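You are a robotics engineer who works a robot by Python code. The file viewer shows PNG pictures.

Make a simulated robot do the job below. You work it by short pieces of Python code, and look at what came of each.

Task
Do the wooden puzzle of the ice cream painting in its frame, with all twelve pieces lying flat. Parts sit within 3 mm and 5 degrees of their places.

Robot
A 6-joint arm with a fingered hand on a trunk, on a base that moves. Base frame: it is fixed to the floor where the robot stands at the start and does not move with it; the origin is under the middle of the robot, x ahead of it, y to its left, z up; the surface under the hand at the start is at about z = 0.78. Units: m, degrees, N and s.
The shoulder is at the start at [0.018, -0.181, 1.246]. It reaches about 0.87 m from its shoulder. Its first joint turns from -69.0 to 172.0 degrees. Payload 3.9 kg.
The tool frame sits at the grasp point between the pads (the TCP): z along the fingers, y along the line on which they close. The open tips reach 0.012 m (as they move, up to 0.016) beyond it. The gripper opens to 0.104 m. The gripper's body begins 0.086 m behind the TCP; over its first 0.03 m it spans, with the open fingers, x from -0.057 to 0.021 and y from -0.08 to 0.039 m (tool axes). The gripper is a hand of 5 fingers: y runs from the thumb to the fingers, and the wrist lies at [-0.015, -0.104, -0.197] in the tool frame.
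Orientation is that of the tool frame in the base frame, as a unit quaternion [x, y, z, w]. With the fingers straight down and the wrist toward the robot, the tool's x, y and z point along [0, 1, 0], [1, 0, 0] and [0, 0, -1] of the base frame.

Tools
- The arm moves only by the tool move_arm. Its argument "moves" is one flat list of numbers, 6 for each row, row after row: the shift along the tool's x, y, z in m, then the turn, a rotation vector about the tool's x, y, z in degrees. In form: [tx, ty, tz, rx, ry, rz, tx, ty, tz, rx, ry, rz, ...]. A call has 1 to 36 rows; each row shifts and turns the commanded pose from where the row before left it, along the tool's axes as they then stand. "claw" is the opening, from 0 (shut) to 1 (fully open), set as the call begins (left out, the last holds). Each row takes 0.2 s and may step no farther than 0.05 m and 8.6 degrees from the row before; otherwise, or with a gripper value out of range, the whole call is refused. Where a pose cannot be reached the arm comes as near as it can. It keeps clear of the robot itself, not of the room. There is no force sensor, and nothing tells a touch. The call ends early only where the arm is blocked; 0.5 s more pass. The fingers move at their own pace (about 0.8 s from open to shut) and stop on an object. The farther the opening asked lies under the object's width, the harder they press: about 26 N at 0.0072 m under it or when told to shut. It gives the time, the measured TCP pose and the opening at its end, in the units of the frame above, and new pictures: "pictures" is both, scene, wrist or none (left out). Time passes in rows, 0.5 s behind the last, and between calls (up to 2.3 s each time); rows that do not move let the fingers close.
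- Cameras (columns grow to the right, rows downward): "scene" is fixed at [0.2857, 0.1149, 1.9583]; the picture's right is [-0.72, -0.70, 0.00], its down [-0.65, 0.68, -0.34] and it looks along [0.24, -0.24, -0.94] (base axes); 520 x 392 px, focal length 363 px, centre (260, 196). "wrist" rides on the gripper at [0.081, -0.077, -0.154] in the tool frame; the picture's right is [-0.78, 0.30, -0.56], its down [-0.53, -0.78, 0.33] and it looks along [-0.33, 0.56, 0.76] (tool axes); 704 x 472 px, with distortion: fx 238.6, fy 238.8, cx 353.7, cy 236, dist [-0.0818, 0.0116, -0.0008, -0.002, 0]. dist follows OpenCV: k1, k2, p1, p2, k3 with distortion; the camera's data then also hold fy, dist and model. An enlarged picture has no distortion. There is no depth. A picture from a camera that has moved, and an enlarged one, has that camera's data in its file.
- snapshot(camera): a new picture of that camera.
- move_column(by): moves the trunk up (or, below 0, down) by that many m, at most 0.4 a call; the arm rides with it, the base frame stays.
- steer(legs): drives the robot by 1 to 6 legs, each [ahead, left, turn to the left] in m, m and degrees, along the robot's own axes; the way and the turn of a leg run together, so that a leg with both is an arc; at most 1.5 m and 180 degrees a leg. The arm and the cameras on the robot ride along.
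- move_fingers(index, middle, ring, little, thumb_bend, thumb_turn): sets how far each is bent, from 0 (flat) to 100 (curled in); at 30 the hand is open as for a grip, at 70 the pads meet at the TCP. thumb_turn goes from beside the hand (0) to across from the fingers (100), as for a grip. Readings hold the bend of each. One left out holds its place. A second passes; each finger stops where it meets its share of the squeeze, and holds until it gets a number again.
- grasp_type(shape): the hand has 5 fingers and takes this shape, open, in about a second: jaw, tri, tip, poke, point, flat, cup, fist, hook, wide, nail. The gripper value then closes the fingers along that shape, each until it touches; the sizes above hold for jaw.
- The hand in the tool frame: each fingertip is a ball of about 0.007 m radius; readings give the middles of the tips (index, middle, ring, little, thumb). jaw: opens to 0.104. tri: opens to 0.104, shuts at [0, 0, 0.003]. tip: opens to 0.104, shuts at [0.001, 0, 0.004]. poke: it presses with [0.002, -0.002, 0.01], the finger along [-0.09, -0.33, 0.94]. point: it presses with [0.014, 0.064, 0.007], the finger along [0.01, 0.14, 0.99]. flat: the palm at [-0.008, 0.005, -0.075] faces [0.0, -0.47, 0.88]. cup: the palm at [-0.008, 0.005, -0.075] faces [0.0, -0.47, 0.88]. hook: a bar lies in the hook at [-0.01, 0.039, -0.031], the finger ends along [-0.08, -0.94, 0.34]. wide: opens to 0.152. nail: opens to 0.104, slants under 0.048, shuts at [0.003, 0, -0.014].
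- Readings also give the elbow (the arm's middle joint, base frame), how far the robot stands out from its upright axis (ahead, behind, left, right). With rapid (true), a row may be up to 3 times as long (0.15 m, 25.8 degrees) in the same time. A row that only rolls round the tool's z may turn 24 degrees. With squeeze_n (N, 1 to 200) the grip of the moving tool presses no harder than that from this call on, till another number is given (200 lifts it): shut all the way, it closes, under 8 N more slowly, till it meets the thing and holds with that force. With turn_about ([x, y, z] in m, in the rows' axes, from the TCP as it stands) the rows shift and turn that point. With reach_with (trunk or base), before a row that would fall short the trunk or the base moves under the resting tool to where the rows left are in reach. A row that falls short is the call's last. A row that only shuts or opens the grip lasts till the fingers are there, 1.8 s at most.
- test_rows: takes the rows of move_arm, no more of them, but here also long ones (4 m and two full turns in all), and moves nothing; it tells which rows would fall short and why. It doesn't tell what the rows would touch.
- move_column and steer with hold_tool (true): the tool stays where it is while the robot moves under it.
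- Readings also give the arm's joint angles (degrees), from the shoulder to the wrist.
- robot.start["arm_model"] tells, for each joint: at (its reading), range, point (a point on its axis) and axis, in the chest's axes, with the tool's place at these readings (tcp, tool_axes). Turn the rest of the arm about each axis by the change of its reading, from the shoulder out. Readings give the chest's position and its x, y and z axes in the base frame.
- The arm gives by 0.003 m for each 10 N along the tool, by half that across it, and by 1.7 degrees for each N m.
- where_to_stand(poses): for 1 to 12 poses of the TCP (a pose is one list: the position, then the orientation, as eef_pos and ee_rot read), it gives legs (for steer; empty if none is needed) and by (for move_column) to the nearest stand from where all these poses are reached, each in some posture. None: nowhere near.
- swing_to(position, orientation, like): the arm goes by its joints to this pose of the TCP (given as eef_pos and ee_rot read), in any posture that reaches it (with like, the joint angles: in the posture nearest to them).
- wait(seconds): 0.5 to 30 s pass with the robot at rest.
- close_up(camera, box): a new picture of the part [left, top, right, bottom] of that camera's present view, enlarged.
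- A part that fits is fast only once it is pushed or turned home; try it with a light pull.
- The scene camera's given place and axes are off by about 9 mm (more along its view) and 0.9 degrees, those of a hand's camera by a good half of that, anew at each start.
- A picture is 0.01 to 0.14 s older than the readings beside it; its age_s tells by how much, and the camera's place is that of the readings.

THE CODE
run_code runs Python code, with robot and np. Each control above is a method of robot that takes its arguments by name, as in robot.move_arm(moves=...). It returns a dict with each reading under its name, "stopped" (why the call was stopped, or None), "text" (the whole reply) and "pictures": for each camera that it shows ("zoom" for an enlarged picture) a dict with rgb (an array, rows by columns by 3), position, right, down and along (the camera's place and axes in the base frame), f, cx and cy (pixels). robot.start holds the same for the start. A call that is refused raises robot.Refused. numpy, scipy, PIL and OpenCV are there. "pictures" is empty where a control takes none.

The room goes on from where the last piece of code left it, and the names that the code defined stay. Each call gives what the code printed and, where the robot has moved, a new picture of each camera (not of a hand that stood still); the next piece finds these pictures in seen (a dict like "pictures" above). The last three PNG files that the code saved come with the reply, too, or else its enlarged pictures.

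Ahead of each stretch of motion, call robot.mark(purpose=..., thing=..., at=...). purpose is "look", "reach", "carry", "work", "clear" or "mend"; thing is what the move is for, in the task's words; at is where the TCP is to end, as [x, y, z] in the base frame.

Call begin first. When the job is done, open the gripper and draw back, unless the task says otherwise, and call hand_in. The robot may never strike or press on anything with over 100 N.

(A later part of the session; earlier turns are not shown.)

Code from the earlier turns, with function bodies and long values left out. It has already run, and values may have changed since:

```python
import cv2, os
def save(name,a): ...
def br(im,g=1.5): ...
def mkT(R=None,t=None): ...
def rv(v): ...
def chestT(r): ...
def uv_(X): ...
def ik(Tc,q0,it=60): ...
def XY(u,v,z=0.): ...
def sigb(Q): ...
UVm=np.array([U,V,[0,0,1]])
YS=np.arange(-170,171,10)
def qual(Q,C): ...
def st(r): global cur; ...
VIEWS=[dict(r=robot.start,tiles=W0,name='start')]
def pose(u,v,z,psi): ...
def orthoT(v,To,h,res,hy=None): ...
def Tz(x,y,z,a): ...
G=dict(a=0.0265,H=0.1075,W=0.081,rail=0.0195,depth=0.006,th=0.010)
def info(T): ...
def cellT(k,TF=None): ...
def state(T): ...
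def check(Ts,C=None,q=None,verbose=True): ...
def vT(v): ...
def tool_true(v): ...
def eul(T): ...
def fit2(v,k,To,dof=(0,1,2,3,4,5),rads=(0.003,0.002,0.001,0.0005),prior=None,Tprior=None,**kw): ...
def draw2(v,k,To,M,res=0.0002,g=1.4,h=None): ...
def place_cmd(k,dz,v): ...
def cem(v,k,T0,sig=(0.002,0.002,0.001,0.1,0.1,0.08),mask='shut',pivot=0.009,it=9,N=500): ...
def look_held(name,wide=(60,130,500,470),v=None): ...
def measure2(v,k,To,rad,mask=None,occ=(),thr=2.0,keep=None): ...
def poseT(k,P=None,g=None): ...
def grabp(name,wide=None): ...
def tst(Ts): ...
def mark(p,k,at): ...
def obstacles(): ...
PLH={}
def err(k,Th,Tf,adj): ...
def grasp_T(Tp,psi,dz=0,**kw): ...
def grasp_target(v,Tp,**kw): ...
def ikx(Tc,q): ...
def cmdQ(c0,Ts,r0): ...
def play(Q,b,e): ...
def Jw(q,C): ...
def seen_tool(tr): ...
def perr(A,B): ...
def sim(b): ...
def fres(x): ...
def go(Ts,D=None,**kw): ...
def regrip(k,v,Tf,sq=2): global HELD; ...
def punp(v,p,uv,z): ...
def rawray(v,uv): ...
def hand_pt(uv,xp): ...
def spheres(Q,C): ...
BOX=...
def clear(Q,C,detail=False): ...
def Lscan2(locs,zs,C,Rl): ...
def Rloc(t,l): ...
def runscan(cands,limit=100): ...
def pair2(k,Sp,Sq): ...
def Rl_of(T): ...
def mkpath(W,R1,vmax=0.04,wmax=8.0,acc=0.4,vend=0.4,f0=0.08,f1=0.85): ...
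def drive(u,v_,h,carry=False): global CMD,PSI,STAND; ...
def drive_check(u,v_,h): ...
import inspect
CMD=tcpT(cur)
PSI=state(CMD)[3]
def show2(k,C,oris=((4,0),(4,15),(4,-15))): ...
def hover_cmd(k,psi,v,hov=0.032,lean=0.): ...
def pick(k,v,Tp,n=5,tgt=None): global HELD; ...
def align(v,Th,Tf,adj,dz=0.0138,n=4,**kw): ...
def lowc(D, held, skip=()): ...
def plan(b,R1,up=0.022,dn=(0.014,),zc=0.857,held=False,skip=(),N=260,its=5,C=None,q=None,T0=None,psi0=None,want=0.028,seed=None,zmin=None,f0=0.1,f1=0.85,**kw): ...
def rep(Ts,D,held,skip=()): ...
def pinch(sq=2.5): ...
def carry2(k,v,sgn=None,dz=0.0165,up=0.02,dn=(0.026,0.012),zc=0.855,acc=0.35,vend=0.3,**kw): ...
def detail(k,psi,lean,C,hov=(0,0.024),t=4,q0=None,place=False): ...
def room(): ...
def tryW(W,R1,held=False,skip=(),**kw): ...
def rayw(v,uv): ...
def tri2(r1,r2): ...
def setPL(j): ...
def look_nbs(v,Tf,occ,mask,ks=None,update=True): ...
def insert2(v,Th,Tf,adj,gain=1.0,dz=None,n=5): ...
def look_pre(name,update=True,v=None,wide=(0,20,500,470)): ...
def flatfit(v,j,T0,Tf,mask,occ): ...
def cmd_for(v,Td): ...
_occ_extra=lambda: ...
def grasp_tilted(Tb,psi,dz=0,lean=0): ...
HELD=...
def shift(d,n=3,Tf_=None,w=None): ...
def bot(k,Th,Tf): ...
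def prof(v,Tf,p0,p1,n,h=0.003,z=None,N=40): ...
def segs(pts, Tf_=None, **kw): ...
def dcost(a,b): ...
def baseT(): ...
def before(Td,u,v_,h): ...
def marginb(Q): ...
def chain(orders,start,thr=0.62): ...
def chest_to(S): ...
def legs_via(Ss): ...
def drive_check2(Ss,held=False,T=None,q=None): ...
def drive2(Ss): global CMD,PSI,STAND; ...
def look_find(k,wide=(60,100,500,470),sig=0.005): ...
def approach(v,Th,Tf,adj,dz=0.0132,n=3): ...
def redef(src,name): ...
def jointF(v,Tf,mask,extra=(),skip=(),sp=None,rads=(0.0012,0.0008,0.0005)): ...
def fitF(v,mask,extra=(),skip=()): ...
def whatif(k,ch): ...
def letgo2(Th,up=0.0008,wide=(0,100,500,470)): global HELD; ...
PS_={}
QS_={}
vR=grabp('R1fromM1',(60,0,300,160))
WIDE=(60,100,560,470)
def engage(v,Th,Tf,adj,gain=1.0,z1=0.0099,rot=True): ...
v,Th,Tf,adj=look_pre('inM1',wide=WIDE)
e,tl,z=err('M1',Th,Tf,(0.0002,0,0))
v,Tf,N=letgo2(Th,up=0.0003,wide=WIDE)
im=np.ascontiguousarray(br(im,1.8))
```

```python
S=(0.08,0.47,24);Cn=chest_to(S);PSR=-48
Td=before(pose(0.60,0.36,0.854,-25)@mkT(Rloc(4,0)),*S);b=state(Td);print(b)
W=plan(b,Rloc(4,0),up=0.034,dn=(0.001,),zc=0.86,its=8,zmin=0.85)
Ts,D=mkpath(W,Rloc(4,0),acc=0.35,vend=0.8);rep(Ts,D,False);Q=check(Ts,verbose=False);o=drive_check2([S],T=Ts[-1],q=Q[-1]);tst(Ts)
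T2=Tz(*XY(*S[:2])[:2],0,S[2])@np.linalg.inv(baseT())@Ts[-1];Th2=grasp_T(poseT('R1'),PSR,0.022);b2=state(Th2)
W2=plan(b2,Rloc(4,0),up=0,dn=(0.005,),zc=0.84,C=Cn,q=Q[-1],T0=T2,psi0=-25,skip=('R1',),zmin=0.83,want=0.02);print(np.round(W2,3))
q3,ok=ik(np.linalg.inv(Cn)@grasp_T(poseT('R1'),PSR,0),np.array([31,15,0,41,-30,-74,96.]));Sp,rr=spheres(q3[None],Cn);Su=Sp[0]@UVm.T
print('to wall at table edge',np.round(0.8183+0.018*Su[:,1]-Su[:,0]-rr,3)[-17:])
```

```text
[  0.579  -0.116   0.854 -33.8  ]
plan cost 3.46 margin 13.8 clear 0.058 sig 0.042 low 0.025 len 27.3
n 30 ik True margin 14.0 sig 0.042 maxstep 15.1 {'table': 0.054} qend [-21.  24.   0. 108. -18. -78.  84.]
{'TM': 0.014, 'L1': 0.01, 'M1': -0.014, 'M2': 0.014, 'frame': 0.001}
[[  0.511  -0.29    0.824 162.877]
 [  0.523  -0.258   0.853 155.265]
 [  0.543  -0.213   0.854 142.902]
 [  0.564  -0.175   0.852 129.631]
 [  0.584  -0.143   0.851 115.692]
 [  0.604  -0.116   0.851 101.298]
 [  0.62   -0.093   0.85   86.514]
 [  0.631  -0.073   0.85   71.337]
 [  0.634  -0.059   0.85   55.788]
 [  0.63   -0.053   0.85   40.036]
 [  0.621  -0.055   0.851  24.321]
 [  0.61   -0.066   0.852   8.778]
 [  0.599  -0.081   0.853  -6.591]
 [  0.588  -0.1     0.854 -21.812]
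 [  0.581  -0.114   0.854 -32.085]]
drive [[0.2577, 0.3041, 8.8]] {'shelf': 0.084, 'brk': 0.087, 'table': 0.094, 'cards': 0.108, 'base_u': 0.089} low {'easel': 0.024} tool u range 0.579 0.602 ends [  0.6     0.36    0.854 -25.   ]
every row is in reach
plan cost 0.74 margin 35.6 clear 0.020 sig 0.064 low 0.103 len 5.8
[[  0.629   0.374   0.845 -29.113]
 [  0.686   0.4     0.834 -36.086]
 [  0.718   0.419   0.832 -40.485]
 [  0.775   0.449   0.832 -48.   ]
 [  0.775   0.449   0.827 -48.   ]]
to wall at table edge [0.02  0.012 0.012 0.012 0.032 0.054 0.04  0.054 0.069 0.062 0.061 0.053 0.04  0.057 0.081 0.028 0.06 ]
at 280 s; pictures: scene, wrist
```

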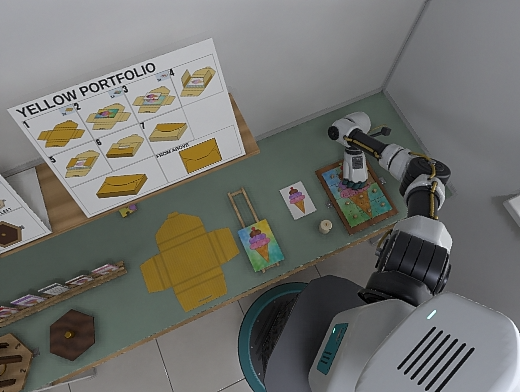

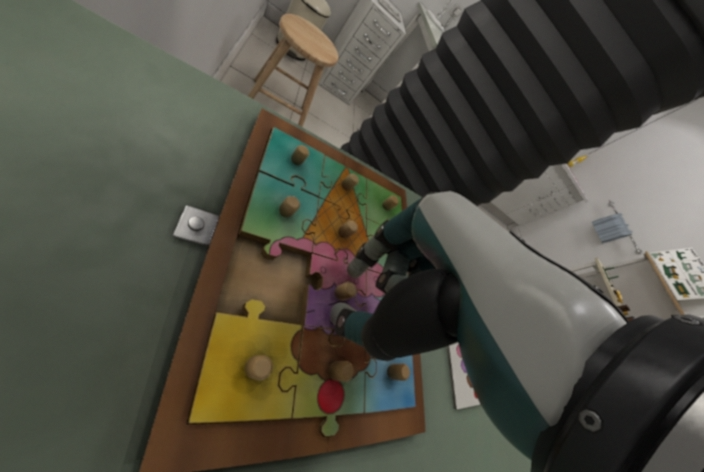

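```python
PSR=-50
mark('reach','R1',grasp_T(poseT('R1'),PSR)[:3,3]);go(Ts,D);drive2([S])
v=grabp('preR1view',(100,100,420,330));k='R1'
T0=cem(v,k,poseT(k),sig=(0.003,0.003,0.0002,0.002,0.002,0.03),mask='open',it=7)
T,M,r_,sd=fit2(v,k,Tz(T0[0,3],T0[1,3],G['zp'],eul(T0)[2]),dof=(0,1,5),mask='open',rads=(0.0015,0.001));print(k,info(T),info(poseT(k)),len(r_),np.median(np.abs(r_)));save('a.png',draw2(v,k,T,M))
B,b=hover_cmd('R1',PSR,v,hov=0.022)
W=[(0.635,0.378,0.845,-30),(0.69,0.405,0.833,-38),(0.74,0.432,0.831,-46),b+[-0.004,-0.002,0.004,0.3],b]
Ts,D,Q=tryW(W,Rloc(4,0),acc=0.35,vend=0.25);print(D.round(3));tst(Ts+[Ts[-1]@mkT(t=[0,0,0.022])])
```

```text
t 286.8 uvz [ 0.58  -0.117  0.853] psi -33.95 tilt 3.77 w 0.021 q [-21.5, 24.9, 0.0, 108.2, -17.6, -78.2, 83.9] chest [0.0741, 0.0245, 1.3461] stopped None
   meas-cmd (tool) mm [-0.785  0.73   1.254] deg [0.232 0.122 0.147]
t 289.8 uvz [0.599 0.359 0.854] psi -25.32 tilt 3.64 w 0.021 q [-21.5, 24.9, 0.0, 108.4, -17.6, -78.4, 83.9] chest [0.2173, 0.3943, 1.3457] stopped None
[0.2404, 0.4126, 23.7] u,v [0.077 0.471]
   meas-cmd [2.153 2.754 0.493] [0.362 0.145 0.018]
R1 [ 774.2   450.5   791.5  -170.15] [ 774.8   450.4   791.5  -170.11] 67 0.19197646325991996
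n 12 ik True margin 34.8 sig 0.061 maxstep 7.3 {'back': 0.021, 'shelf': 0.023, 'cards': 0.038} qend [ 30.  16.   0.  42. -28. -73.  95.]
    {'R1': 0.008}
[[  0.608   0.364   0.852 -26.489]
 [  0.628   0.374   0.847 -29.11 ]
 [  0.653   0.387   0.841 -32.696]
 [  0.676   0.399   0.837 -36.101]
 [  0.697   0.409   0.834 -39.23 ]
 [  0.715   0.419   0.832 -42.024]
 [  0.731   0.427   0.832 -44.418]
 [  0.745   0.434   0.831 -46.368]
 [  0.757   0.439   0.831 -47.885]
 [  0.766   0.444   0.83  -48.999]
 [  0.772   0.447   0.829 -49.713]
 [  0.775   0.448   0.827 -50.   ]]
every row is in reach
at 290 s; pictures: scene, wrist, a.png
```

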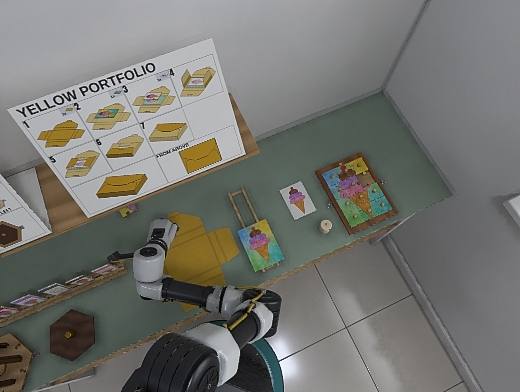

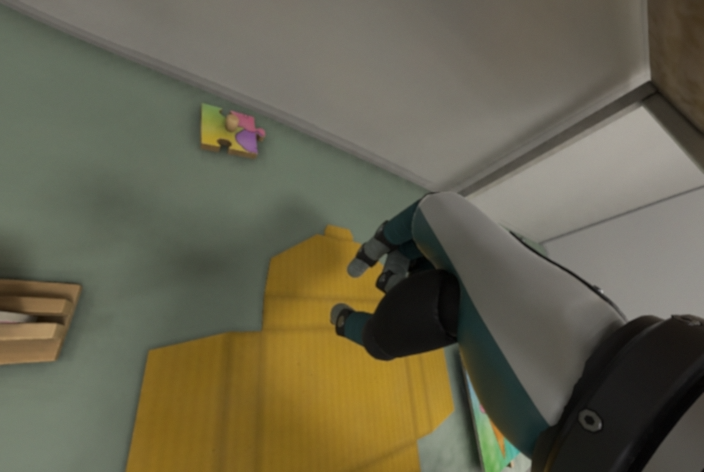

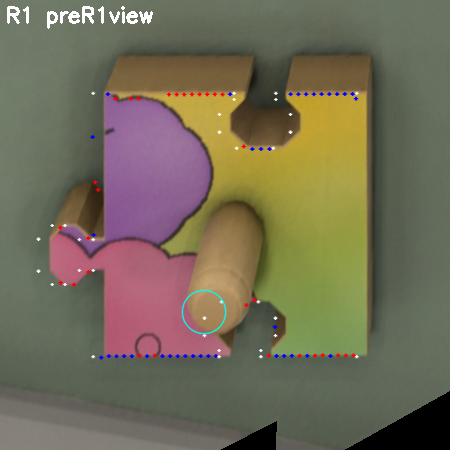

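```python
T,M,r_,sd=fit2(v,k,T@mkT(t=[0,-0.0022,0]),dof=(0,1,5),mask='open',rads=(0.0015,0.001));print(k,info(T),len(r_),np.median(np.abs(r_)))
B=grasp_T(T,PSR,0.022);B[:3,3]+=CMD[:3,3]-tool_true(v)[:3,3];b=state(B)
W=[(0.635,0.378,0.845,-30),(0.69,0.406,0.832,-38),(0.74,0.434,0.831,-46),b+[-0.004,-0.002,0.004,0.3],b]
Ts,D,Q=tryW(W,Rloc(4,0),acc=0.35,vend=0.25)
if len(r_)>110 and tst(Ts) and clear(Q,chestT(cur)).min()>0.018:
    go(Ts,D);v,Tp,M=look_find('R1',sig=0.003);save('a.png',draw2(v,'R1',Tp,M,0.00015))
```

```text
R1 [ 773.9   452.6   791.5  -170.15] 152 0.16278947261995358
n 12 ik True margin 34.8 sig 0.061 maxstep 7.4 {'back': 0.022, 'shelf': 0.024, 'cards': 0.037} qend [ 30.  16.   0.  42. -29. -73.  95.]
    {'R1': 0.008}
every row is in reach
t 292.7 uvz [0.775 0.451 0.827] psi -49.63 tilt 3.92 w 0.021 q [30.0, 15.8, 0.0, 43.2, -28.5, -73.9, 94.8] chest [0.2185, 0.3944, 1.3474] stopped None
   meas-cmd (tool) mm [ 0.86  -0.148  0.02 ] deg [ 0.08  -0.178 -0.365]
piece [ 775.2   450.4   790.9  -170.15] map [ 774.8   450.4   791.5  -170.11] [118, 118, 118] 0.023 in tool [ 0.219 -2.261 35.812]
at 293 s; pictures: scene, wrist, a.png
```

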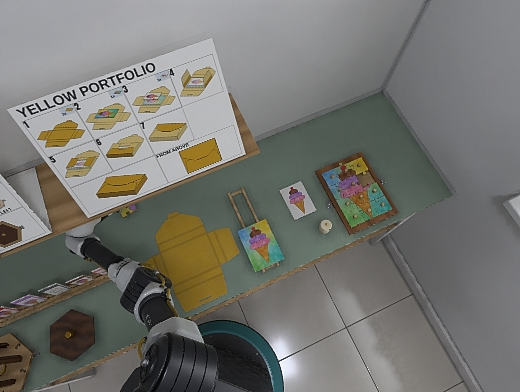

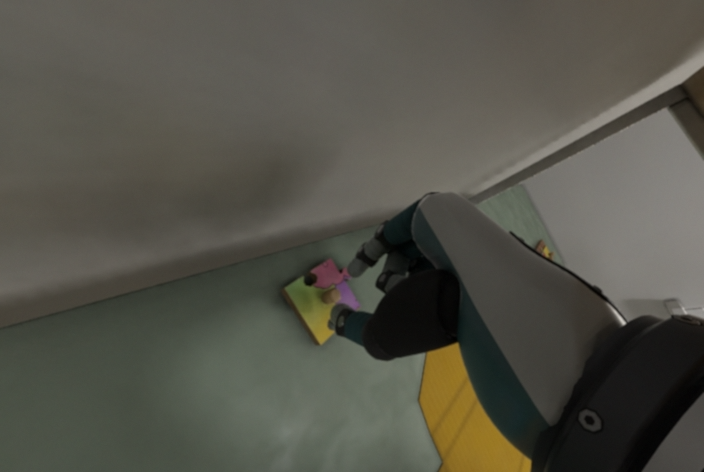

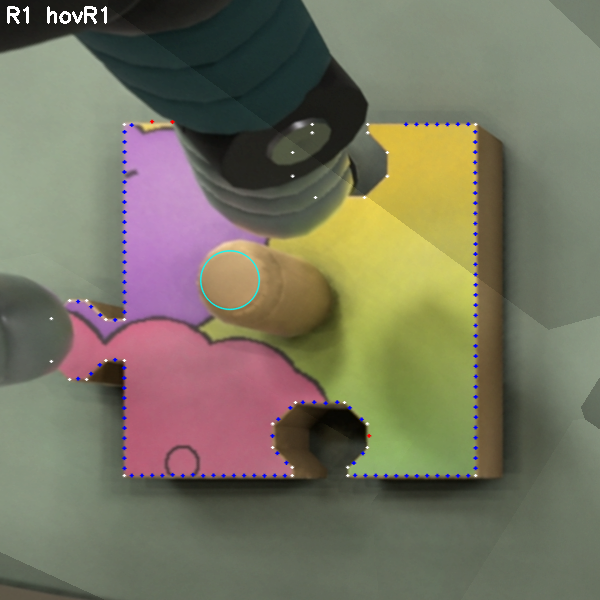

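```python
v,Th,M=pick('R1',v,Tp,n=4);save('a.png',draw2(v,'R1',Th,M,0.00013));save('b.png',br(v['tiles'][0]['rgb'],1.4))
```

```text
t 294.7 uvz [0.776 0.449 0.804] psi -49.77 tilt 3.92 w 0.021 q [31.2, 15.4, 0.0, 36.8, -30.2, -68.9, 98.2] chest [0.2184, 0.3943, 1.3474] stopped None
   meas-cmd (tool) mm [0.772 0.257 0.346] deg [ 0.232  0.122 -0.231]
at: knob in tool [ 1.429 -1.736  4.56 ] [np.int64(100), np.int64(100)] 0.027
t 295.4 uvz [0.775 0.449 0.804] psi -49.76 tilt 4.12 w 0.021 q [31.4, 15.3, 0.0, 36.3, -30.3, -68.7, 98.3] chest [0.2185, 0.3944, 1.3474] stopped None
   meas-cmd (tool) mm [-0.876  0.357  0.333] deg [ 0.025 -0.029 -0.237]
at: knob in tool [ 1.231 -1.194  3.889] [np.int64(102), np.int64(102)] 0.022
t 295.8 uvz [0.776 0.45  0.805] psi -49.77 tilt 4.03 w 0.021 q [31.6, 15.3, 0.0, 35.9, -30.4, -68.5, 98.4] chest [0.2184, 0.3944, 1.3474] stopped None
   meas-cmd (tool) mm [-0.617  0.207 -0.708] deg [ 0.119  0.103 -0.232]
at: knob in tool [ 0.414 -1.179  3.498] [np.int64(99), np.int64(99)] 0.021
t 297.0 uvz [0.776 0.45  0.804] psi -49.77 tilt 4.03 w 0.0088 q [31.6, 15.3, 0.0, 35.8, -30.4, -68.5, 98.4] chest [0.2185, 0.3944, 1.3474] stopped None
[66.0, 95.0, 97.0, 98.0, 66.0, 100.0] [  0.5  11.1   4.2   0.6 -12.    2.9]
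held [ 776.3   450.5   792.6  -171.83] tilt [-0.319  0.708] 104 0.021 sd [0.032 0.109 0.162 0.107 0.19  0.109] 
 slip [-0.965  0.496  0.861] [-0.317  0.718 -1.72 ] in tool [ 0.961 -0.873 12.182] axis [-0.549  3.914]
at 297 s; pictures: scene, wrist, a.png, b.png
```

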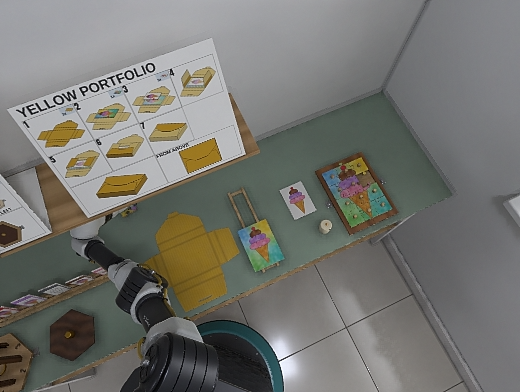

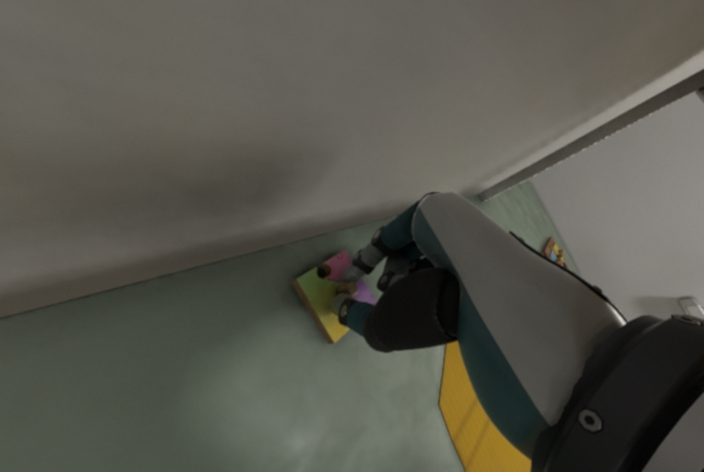

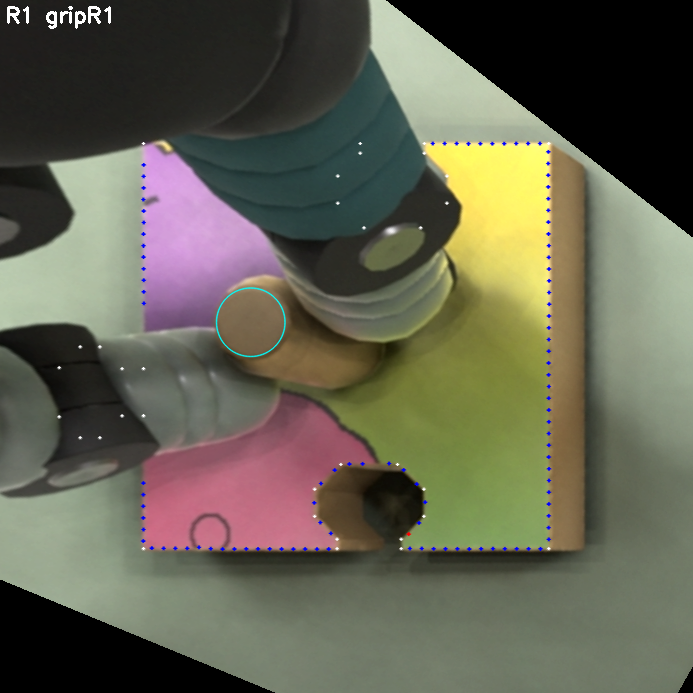

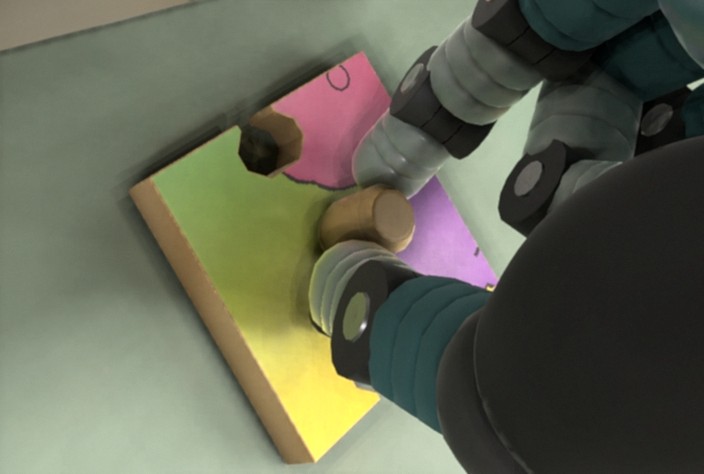

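```python
S=(0.08,-0.03,1);Cn=chest_to(S);Ss=[(0.072,0.22,12.3),S];a=state(CMD);a[3]=PSI
Bp=place_cmd('R1',0.0185,v);bp=state(Bp);print(a,bp)
for mid in ((0.56,0.40,0.872,55),(0.56,0.38,0.872,35)):
    W=[a+[-0.001,0,0.014,0],a+[-0.01,-0.002,0.025,1],(0.71,0.43,0.829,-35),(0.64,0.41,0.838,(mid[3]-35)/2-10),(0.575,mid[1]+0.003,0.865,mid[3]-20),mid]
    Ts,D,Q=tryW(W,Rl_of(CMD),held=True,acc=0.35,vend=0.8);o=drive_check2(Ss,True,T=Ts[-1],q=Q[-1])
    T2=Tz(*XY(*S[:2])[:2],0,S[2])@np.linalg.inv(baseT())@Ts[-1]
    W2=plan(bp,Rl_of(Bp),up=0,dn=(0.028,0.013),zc=0.862,C=Cn,q=Q[-1],T0=T2,psi0=mid[3]-22.7,held=True,zmin=0.845);print(np.round(W2,3))
```

```text
[  0.776   0.45    0.804 -50.   ] [  0.511  -0.345   0.824 120.825]
n 18 ik True margin 18.5 sig 0.026 maxstep 13.2 {'back': 0.022, 'shelf': 0.027, 'table': 0.047, 'cards': 0.029} qend [-48.  60.   0. 115.  14. -20.  39.]
    {}
drive [[-0.162, -0.1927, -11.4], [-0.1091, -0.2255, -11.3]] {'right': 0.024, 'shelf': 0.061, 'brk': 0.097, 'candle': 0.07, 'cards': 0.086, 'base_u': 0.083} low {'TL': 0.035, 'TM': 0.035, 'L1': 0.035, 'M1': 0.035, 'L2': 0.035, 'M2': 0.035, 'R2': 0.035, 'easel': 0.03} tool u range 0.498 0.56 ends [ 0.498 -0.282  0.872 32.3  ]
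plan cost 1.77 margin 19.1 clear 0.043 sig 0.049 low 0.018 len 13.0
[[  0.581  -0.184   0.853  53.129]
 [  0.55   -0.287   0.861  87.761]
 [  0.536  -0.309   0.868 104.521]
 [  0.511  -0.345   0.852 120.825]
 [  0.511  -0.345   0.837 120.825]
 [  0.511  -0.345   0.824 120.825]]
n 15 ik True margin 16.9 sig 0.028 maxstep 13.9 {'back': 0.022, 'shelf': 0.027, 'table': 0.047, 'cards': 0.029} qend [-49.  55.   0. 115.  -7. -31.  69.]
    {}
drive [[-0.162, -0.1927, -11.4], [-0.1091, -0.2255, -11.3]] {'right': 0.03, 'shelf': 0.094, 'candle': 0.064, 'base_u': 0.083} low {'candle': 0.037, 'TL': 0.035, 'TM': 0.035, 'L1': 0.035, 'M1': 0.035, 'L2': 0.035, 'M2': 0.035, 'R2': 0.035, 'easel': 0.03} tool u range 0.491 0.56 ends [ 0.491 -0.301  0.872 12.3  ]
plan cost 2.08 margin 19.1 clear 0.056 sig 0.049 low 0.014 len 15.6
[[  0.586  -0.18    0.852  39.811]
 [  0.571  -0.323   0.867  93.607]
 [  0.534  -0.301   0.86  104.831]
 [  0.511  -0.345   0.852 120.825]
 [  0.511  -0.345   0.837 120.825]
 [  0.511  -0.345   0.824 120.825]]
at 297 s; pictures: none, as the robot has not moved
```

```python
C=chestT(cur);Ci=np.linalg.inv(C);out=[]
for u_ in (0.50,0.53,0.56,0.59,0.61):
    for v_ in (0.38,0.42,0.45,0.48):
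        for ps in (-10,10,30,50,70,90):
            T=pose(u_,v_,0.866,ps)@mkT(Rl_of(CMD));q,ok=ik(Ci@T,np.array([-20,35,0,110,ps*0.7-15,-55,60-ps*0.8]))
            if not ok or q[5]>0 or q[1]>90:continue
            Q=q[None];lc=min(float(x) for x in lowc(np.array([u_,v_,0.866]),True).values())
            out.append((round(float(min(qual(Q,C)[0],qual(Q,Cn)[0],lc/0.025)),2),u_,v_,ps,round(float(sigb(Q)[0]),3),q.round(0)))
out.sort(key=lambda x:-x[0]);[print(x) for x in out[:14]]
vt=[x for x in VIEWS if x['name']=='preTL'][-1];o,d=rawray(vt,(148,63));c=XY(0.417,-0.13)[:2];t=((c-o[:2])@d[:2])/(d[:2]@d[:2]);print('flame tip',uv_(o+d*t))
```

```text
(1.98, 0.61, 0.42, -10, 0.089, array([-16.,  20.,   0., 108., -18., -72.,  67.]))
(1.96, 0.59, 0.42, -10, 0.088, array([-19.,  18.,   0., 111., -20., -72.,  67.]))
(1.92, 0.56, 0.42, -10, 0.087, array([-22.,  14.,   0., 114., -24., -72.,  66.]))
(1.82, 0.61, 0.42, 10, 0.082, array([-23.,  29.,   0., 111.,  -6., -58.,  56.]))
(1.78, 0.5, 0.38, -10, 0.08, array([-36.,  13.,   0., 122., -28., -68.,  71.]))
(1.78, 0.59, 0.42, 10, 0.08, array([-26.,  27.,   0., 114.,  -8., -59.,  56.]))
(1.78, 0.61, 0.38, -10, 0.08, array([-24.,  29.,   0., 111., -13., -69.,  74.]))
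(1.76, 0.59, 0.38, -10, 0.079, array([-26.,  27.,   0., 113., -15., -70.,  74.]))
(1.75, 0.5, 0.42, 10, 0.079, array([-35.,  13.,   0., 123., -20., -58.,  52.]))
(1.75, 0.53, 0.38, -10, 0.079, array([-33.,  18.,   0., 120., -24., -70.,  73.]))
(1.75, 0.56, 0.42, 10, 0.079, array([-29.,  24.,   0., 117., -12., -59.,  56.]))
(1.74, 0.53, 0.42, 10, 0.079, array([-32.,  19.,   0., 120., -16., -59.,  54.]))
(1.74, 0.56, 0.38, -10, 0.078, array([-29.,  23.,   0., 117., -19., -70.,  74.]))
(1.65, 0.5, 0.45, 30, 0.074, array([-35.,  18.,   0., 124.,  -6., -51.,  32.]))
flame tip [ 0.417 -0.13   0.849]
at 297 s; pictures: none, as the robot has not moved
```

```python
BOX['candle']=([0.392,-0.156,0.7],[0.442,-0.104,0.852])
redef(inspect.getsource(obstacles).replace("0.024,0.832","0.024,0.852"),'obstacles')
mid=(0.60,0.425,0.864,12)
W=[a+[-0.001,0,0.014,0],a+[-0.01,-0.002,0.025,1],(0.715,0.438,0.829,-36),(0.65,0.428,0.84,-14),(0.612,0.425,0.858,3),mid]
Ts,D,Q=tryW(W,Rl_of(CMD),held=True,acc=0.35,vend=0.8);o=drive_check2(Ss,True,T=Ts[-1],q=Q[-1]);print(D.round(3))
if tst(Ts) and clear(Q,chestT(cur)).min()>0.018 and min(x for k_,x in o.items() if k_!='base_u')>0.035:
    mark('carry','R1',cellT('R1')[:3,3]+[0,0,0.0155]);go(Ts,D);drive2(Ss)
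    v,Th,M=look_held('drvR1',wide=None);HELD['Tc']=np.linalg.inv(vT(v))@Th;HELD['T']=np.linalg.inv(tool_true(v))@Th;save('a.png',draw2(v,'R1',Th,M))
    Ts,D,B=carry2('R1',v,sgn=1,up=0,zc=0.86,zmin=0.848,dz=0.0185,dn=(0.028,0.013),its=8);print(D[-5:].round(4));tst(Ts)
```

```text
n 12 ik True margin 31.9 sig 0.051 maxstep 13.5 {'back': 0.022, 'shelf': 0.026, 'table': 0.047, 'cards': 0.029} qend [-24.  28.   0. 112.  -6. -58.  54.]
    {}
drive [[-0.162, -0.1927, -11.4], [-0.1091, -0.2255, -11.3]] {'shelf': 0.084, 'brk': 0.108, 'table': 0.104, 'candle': 0.086, 'cards': 0.086, 'base_u': 0.083} low {'TL': 0.027, 'TM': 0.027, 'TR': 0.029, 'L1': 0.027, 'M1': 0.027, 'easel': 0.022} tool u range 0.545 0.601 ends [  0.545  -0.275   0.864 -10.7  ]
[[  0.774   0.45    0.816 -49.757]
 [  0.757   0.446   0.827 -46.425]
 [  0.733   0.442   0.829 -40.441]
 [  0.711   0.438   0.831 -34.041]
 [  0.69    0.434   0.834 -27.445]
 [  0.671   0.431   0.837 -20.711]
 [  0.652   0.429   0.842 -13.868]
 [  0.635   0.427   0.848  -6.922]
 [  0.62    0.426   0.855   0.157]
 [  0.609   0.425   0.86    6.175]
 [  0.603   0.425   0.863  10.183]
 [  0.6     0.425   0.864  12.   ]]
every row is in reach
t 300.5 uvz [0.6   0.424 0.865] psi 11.98 tilt 4.38 w 0.0083 q [-24.0, 28.0, 0.0, 112.5, -6.9, -57.8, 53.9] chest [0.2161, 0.3931, 1.3465] stopped None
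   meas-cmd (tool) mm [-1.384 -0.059 -1.114] deg [-0.229  0.063  0.021]
t 305.1 uvz [ 0.548 -0.278  0.864] psi -10.65 tilt 4.71 w 0.0083 q [-23.8, 27.6, 0.0, 112.7, -7.1, -58.1, 53.6] chest [0.0354, -0.0707, 1.346] stopped None
[0.0657, -0.0628, 1.2] u,v [ 0.084 -0.035]
   meas-cmd [ 0.16  -1.5   -0.408] [-0.557  0.112  0.147]
held [ 547.8  -278.    852.9  -134.69] tilt [0.02  0.223] 103 0.024 sd [0.03  0.134 0.201 0.125 0.196 0.108] 
 slip [ 0.361 -0.226  0.076] [ 0.055 -0.863 -1.945] in tool [ 0.775 -1.25  12.081] axis [0.197 4.351]
plan cost 2.20 margin 16.5 clear 0.064 sig 0.056 low 0.015 len 17.8
n 23 ik True margin 16.5 sig 0.056 maxstep 13.2 {} qend [   3.   46.    0.   71.   84.  -99. -115.]
{'TL': 0.017, 'TM': 0.015, 'TR': 0.005, 'M1': 0.005, 'R2': 0.008, 'frame': 0.002}
[[  0.551  -0.275   0.864  -7.868]
 [  0.562  -0.265   0.862   5.209]
 [  0.574  -0.256   0.859  20.512]
 [  0.584  -0.252   0.857  35.964]
 [  0.589  -0.255   0.855  51.505]
 [  0.586  -0.266   0.854  66.92 ]
 [  0.573  -0.282   0.856  81.961]
 [  0.552  -0.301   0.859  96.38 ]
 [  0.533  -0.32    0.857 108.484]
 [  0.519  -0.335   0.852 117.463]
 [  0.511  -0.343   0.838 122.655]
 [  0.511  -0.344   0.824 122.998]]
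[[  0.519  -0.335   0.852 117.463]
 [  0.514  -0.34    0.847 120.703]
 [  0.511  -0.343   0.838 122.655]
 [  0.511  -0.344   0.829 122.989]
 [  0.511  -0.344   0.824 122.998]]
every row is in reach
at 305 s; pictures: scene, wrist, a.png
```

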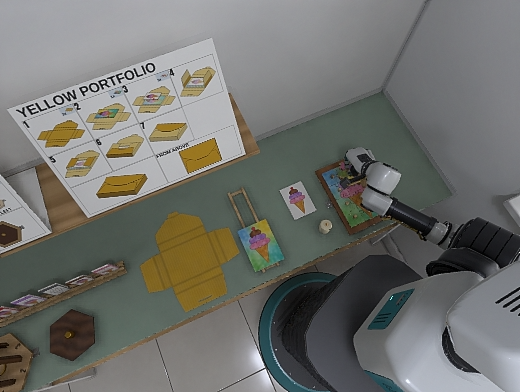

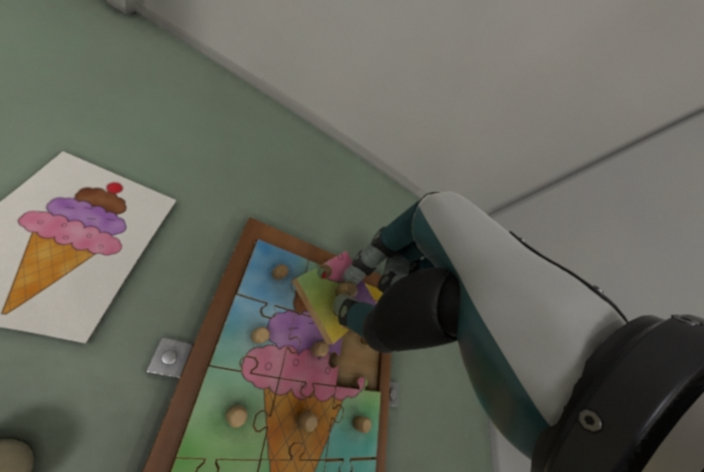

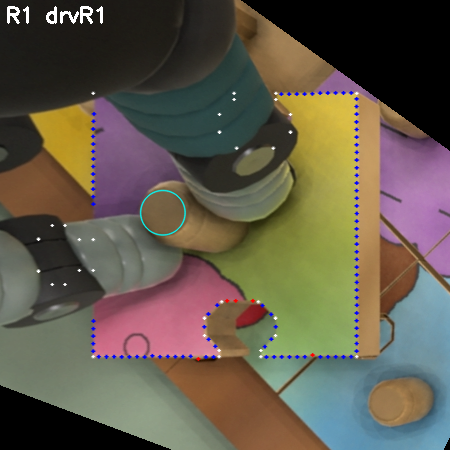

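```python
go(Ts,D);WIDE=(40,100,560,470);v,Th,Tf,adj=look_pre('preR1',wide=WIDE);print(err('R1',Th,Tf,adj));bot('R1',Th,Tf)
Mh=measure2(v,'R1',Th,0.0005,mask='shut');save('b.png',draw2(v,'R1',Th,Mh,0.0001))
```

```text
t 310.7 uvz [ 0.512 -0.344  0.825] psi 122.81 tilt 4.28 w 0.0083 q [2.5, 47.0, 0.0, 72.2, 85.0, -98.2, -114.0] chest [0.0386, -0.0681, 1.348] stopped None
   meas-cmd (tool) mm [-1.041 -0.272 -1.348] deg [0.132 0.504 0.193]
held [ 512.2  -343.4   811.9    -2.53] tilt [-0.606  0.318] 101 0.044 sd [0.035 0.127 0.189 0.135 0.267 0.143] 
 slip [ 0.103 -0.202 -0.27 ] [-0.437 -0.011 -1.343] in tool [ 0.802 -1.495 12.333] axis [-0.047  4.713]
   F scores [16969, 8738, 8649, 6757, 6031] joint res {'TR': 0.03, 'L2': 0.03, 'R2': 0.04, 'BL': 0.03, 'M2': 0.06, 'BM': 0.05, 'BR': 0.03, 'M1': 0.1} frame [ 485.2  -291.6   793.8    -1.07] [ 0.149 -0.036] 212 0.025 sd [0.03  0.025 0.023]
PIECE in cell: mm [ 1.155  2.566 18.206] deg [-0.756  0.351 -1.457]
   TR* [-0.19 -0.29  0.01] 75 0.033;   L2 [-0.19  0.16  0.16] 102 0.031;   R2* [0.46 0.29 0.16] 134 0.037;   BL [0.19 0.08 0.04] 147 0.035;   M2* [ 0.03  0.07 -0.  ] 160 0.056;   BM [ 0.24  0.09 -0.66] 159 0.06;   BR [-0.8   0.3  -0.34] 155 0.035;
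aim [ 0.181  0.007 -0.106] gaps there {'F': 1.18, 'TR': 0.7, 'M1': 0.79, 'R2': 0.69} now {'F': 3.01, 'TR': -1.19, 'M1': -1.61, 'R2': -1.67}
(array([ 0.939,  2.49 , -1.351]), array([-0.756,  0.351]), np.float64(18.20618291817766))
>> bottom [1.1  2.45 9.41] eul [-0.76  0.35 -1.46] tool [ 1.77  2.55 26.83]
at 311 s; pictures: scene, wrist, a.png, b.png
```

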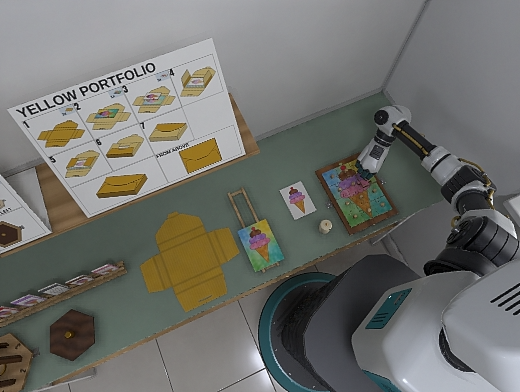

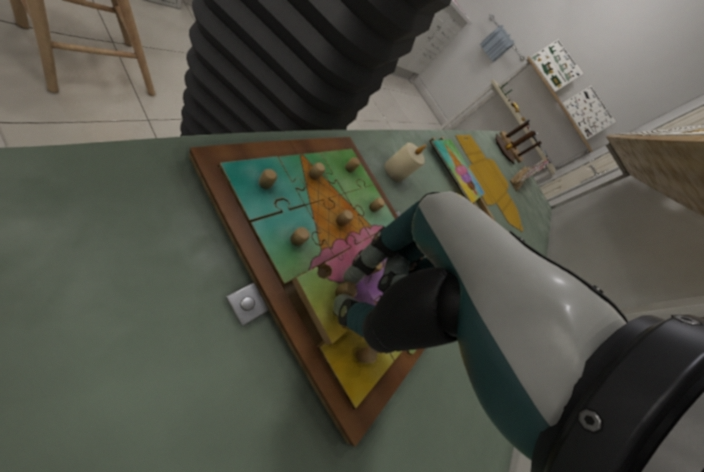

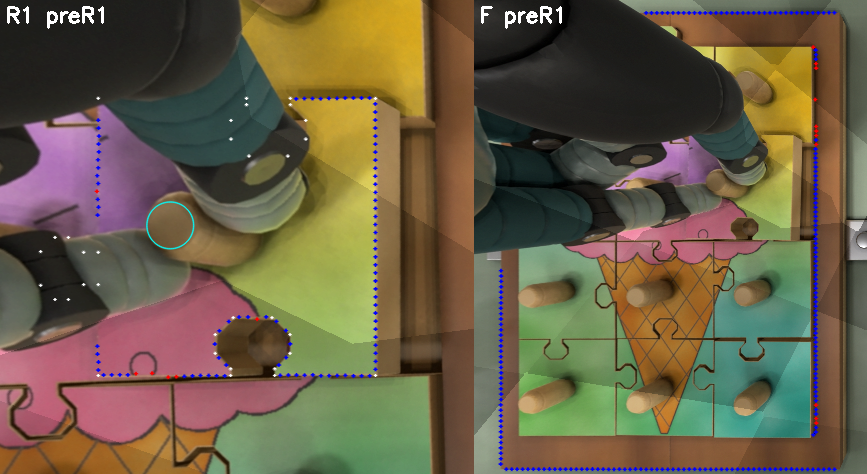

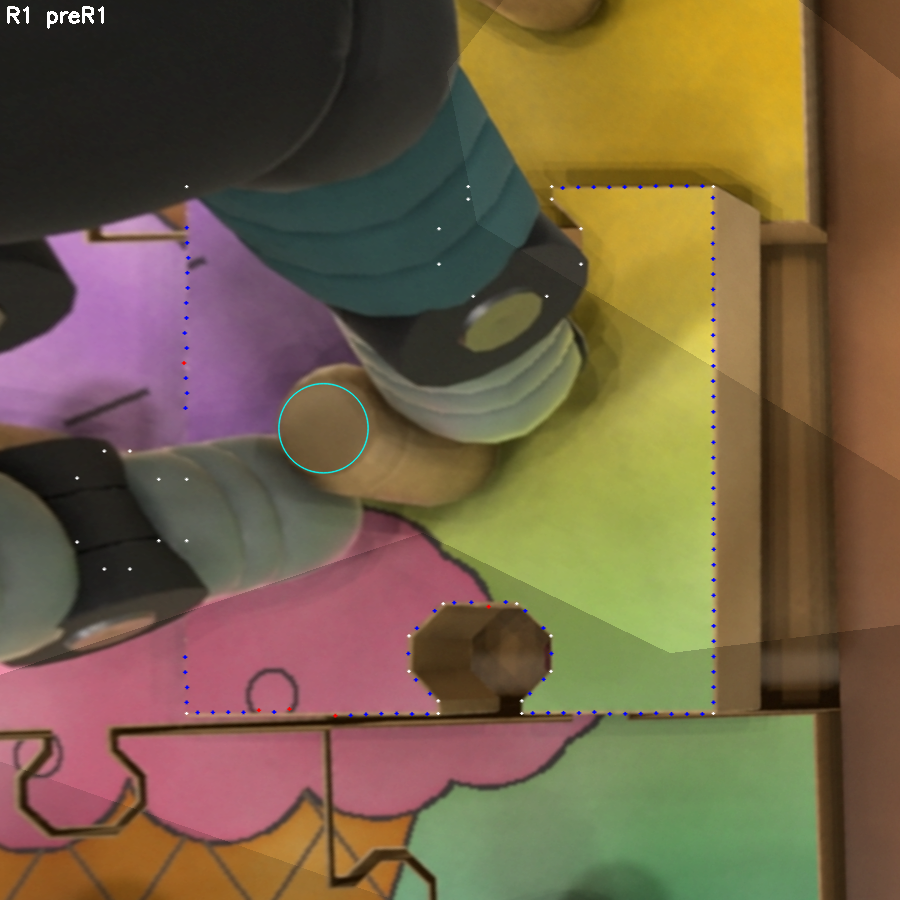

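```python
approach(v,Th,Tf,adj,dz=0.0140,n=4);v,Th,Tf,adj=look_pre('pre2R1',wide=WIDE);print(err('R1',Th,Tf,adj));bot('R1',Th,Tf)
Mh=measure2(v,'R1',Th,0.0005,mask='shut');save('b.png',draw2(v,'R1',Th,Mh,0.0001))
```

```text
t 312.0 uvz [ 0.51  -0.346  0.821] psi 124.10 tilt 4.96 w 0.0083 q [3.0, 46.6, 0.0, 70.5, 84.7, -98.8, -116.7] chest [0.0385, -0.0682, 1.348] stopped None
   meas-cmd (tool) mm [-0.332  0.68  -0.977] deg [-0.201  0.511  0.309]
held [ 509.8  -346.8   808.2    -0.85] tilt [0.107 0.749] 100 0.027 sd [0.029 0.118 0.171 0.134 0.22  0.108] 
 slip [-0.15  -0.145  0.237] [-0.039  0.698  0.429] in tool [ 1.008 -1.507 12.094] axis [-0.641  4.346]
   F scores [16355, 8192, 7545, 7423, 7131] joint res {'TR': 0.04, 'L2': 0.03, 'R2': 0.02, 'BL': 0.04, 'M2': 0.06, 'BM': 0.04, 'BR': 0.02} frame [ 484.8  -292.1   794.     -1.05] [ 0.052 -0.062] 219 0.026 sd [0.031 0.026 0.022]
PIECE in cell: mm [-0.939 -0.438 14.284] deg [0.055 0.811 0.198]
   TR* [-0.19 -0.3  -0.  ] 74 0.036;   L2 [-0.2   0.18  0.23] 94 0.029;   R2* [0.48 0.28 0.14] 117 0.028;   BL [0.2  0.08 0.03] 145 0.038;   M2* [ 0.02  0.06 -0.03] 137 0.058;   BM [ 0.25  0.09 -0.65] 158 0.052;   BR [-0.8   0.3  -0.34] 155 0.03;
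aim [ 0.177  0.02  -0.099] gaps there {'F': 1.2, 'TR': 0.69, 'M1': 0.79, 'R2': 0.69} now {'F': 0.7, 'TR': 0.45, 'M1': -0.58, 'R2': -0.56}
(array([-1.19 , -0.453,  0.298]), array([0.055, 0.811]), np.float64(14.283827372161273))
>> bottom [-1.06 -0.43  5.48] eul [0.05 0.81 0.2 ] tool [-0.21 -0.42 22.67]
at 312 s; pictures: scene, wrist, a.png, b.png
```

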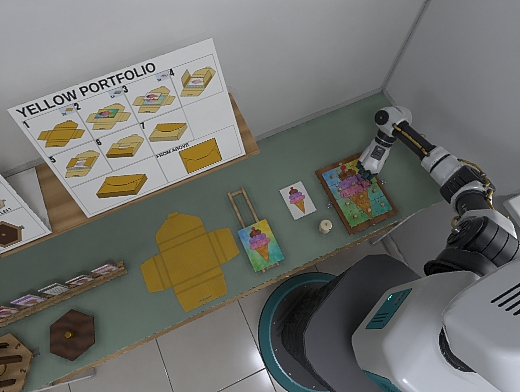

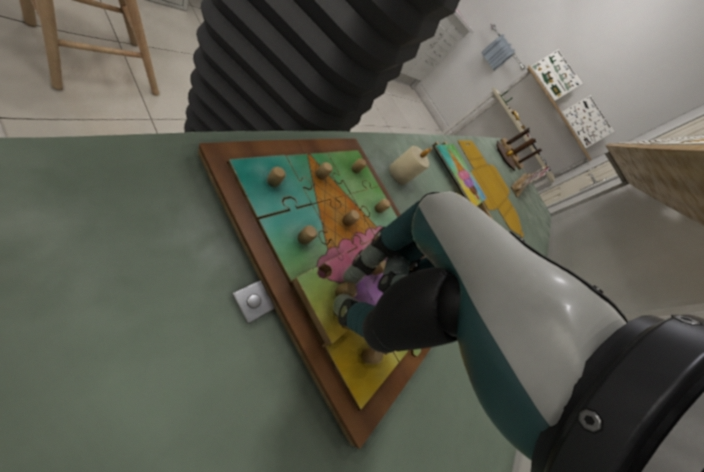

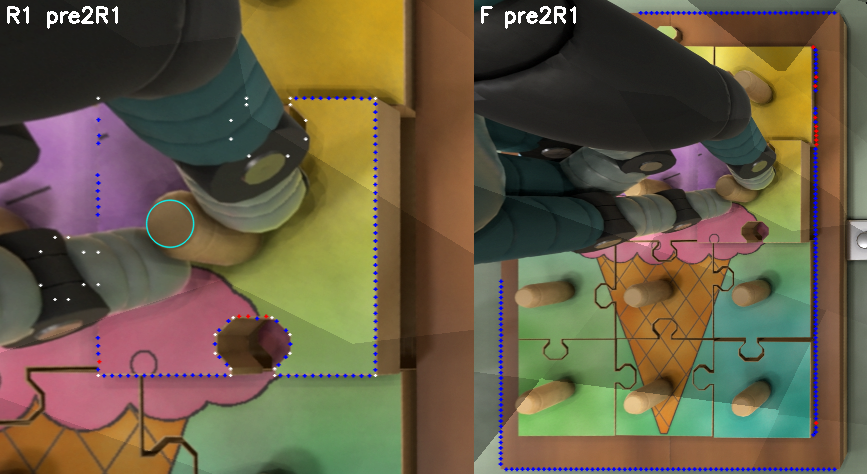

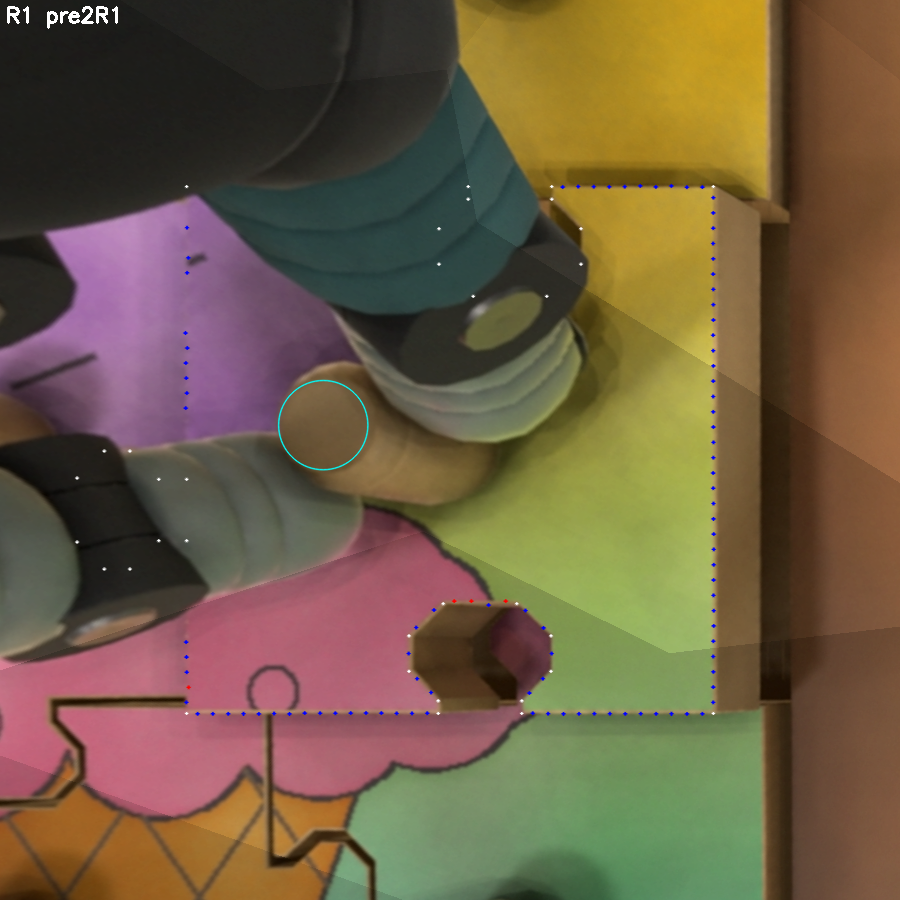

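```python
segs([(1.1,0.4,-1.2,-0.25,2)]);v,Th,Tf,adj=look_pre('pre3R1',wide=WIDE);print(err('R1',Th,Tf,adj));bot('R1',Th,Tf)
Mh=measure2(v,'R1',Th,0.0005,mask='shut');save('b.png',draw2(v,'R1',Th,Mh,0.0001))
```

```text
t 312.8 uvz [ 0.512 -0.345  0.818] psi 124.23 tilt 4.95 w 0.0082 q [3.6, 46.1, 0.0, 69.8, 84.1, -99.1, -117.1] chest [0.0387, -0.0681, 1.348] stopped None
   meas-cmd (tool) mm [-1.136 -0.026  0.78 ] deg [-0.194  0.424 -0.072]
held [ 512.2  -346.3   805.7    -1.75] tilt [-0.259 -0.788] 96 0.024 sd [0.03  0.121 0.173 0.136 0.252 0.132] 
 slip [ 0.31   0.02  -0.096] [-0.458 -1.567 -0.864] in tool [ 0.744 -1.675 12.181] axis [0.361 5.631]
   F scores [7089, 5688, 4289, 2126] joint res {'TR': 0.04, 'L2': 0.02, 'R2': 0.04, 'BL': 0.04, 'M2': 0.05, 'BM': 0.05, 'BR': 0.03} frame [ 485.4  -292.5   793.2    -1.13] [ 0.069 -0.033] 212 0.026 sd [0.031 0.027 0.022]
PIECE in cell: mm [ 0.931  0.575 12.565] deg [-0.328 -0.756 -0.618]
   TR* [-0.19 -0.31 -0.01] 74 0.036;   L2 [-0.17  0.16  0.2 ] 96 0.024;   R2* [0.47 0.28 0.14] 142 0.04;   BL [0.21 0.07 0.04] 145 0.042;   M2* [ 0.06  0.06 -0.  ] 146 0.061;   BM [ 0.27  0.1  -0.68] 159 0.054;   BR [-0.78  0.31 -0.33] 155 0.03;
aim [ 0.16   0.036 -0.076] gaps there {'F': 1.22, 'TR': 0.68, 'M1': 0.78, 'R2': 0.69} now {'F': 1.46, 'TR': -0.42, 'M1': 0.15, 'R2': 0.43}
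(array([ 0.84 ,  0.507, -0.541]), array([-0.328, -0.756]), np.float64(12.565135375575686))
>> bottom [1.05 0.52 3.77] eul [-0.33 -0.76 -0.62] tool [ 1.35  0.56 21.06]
at 313 s; pictures: scene, wrist, a.png, b.png
```

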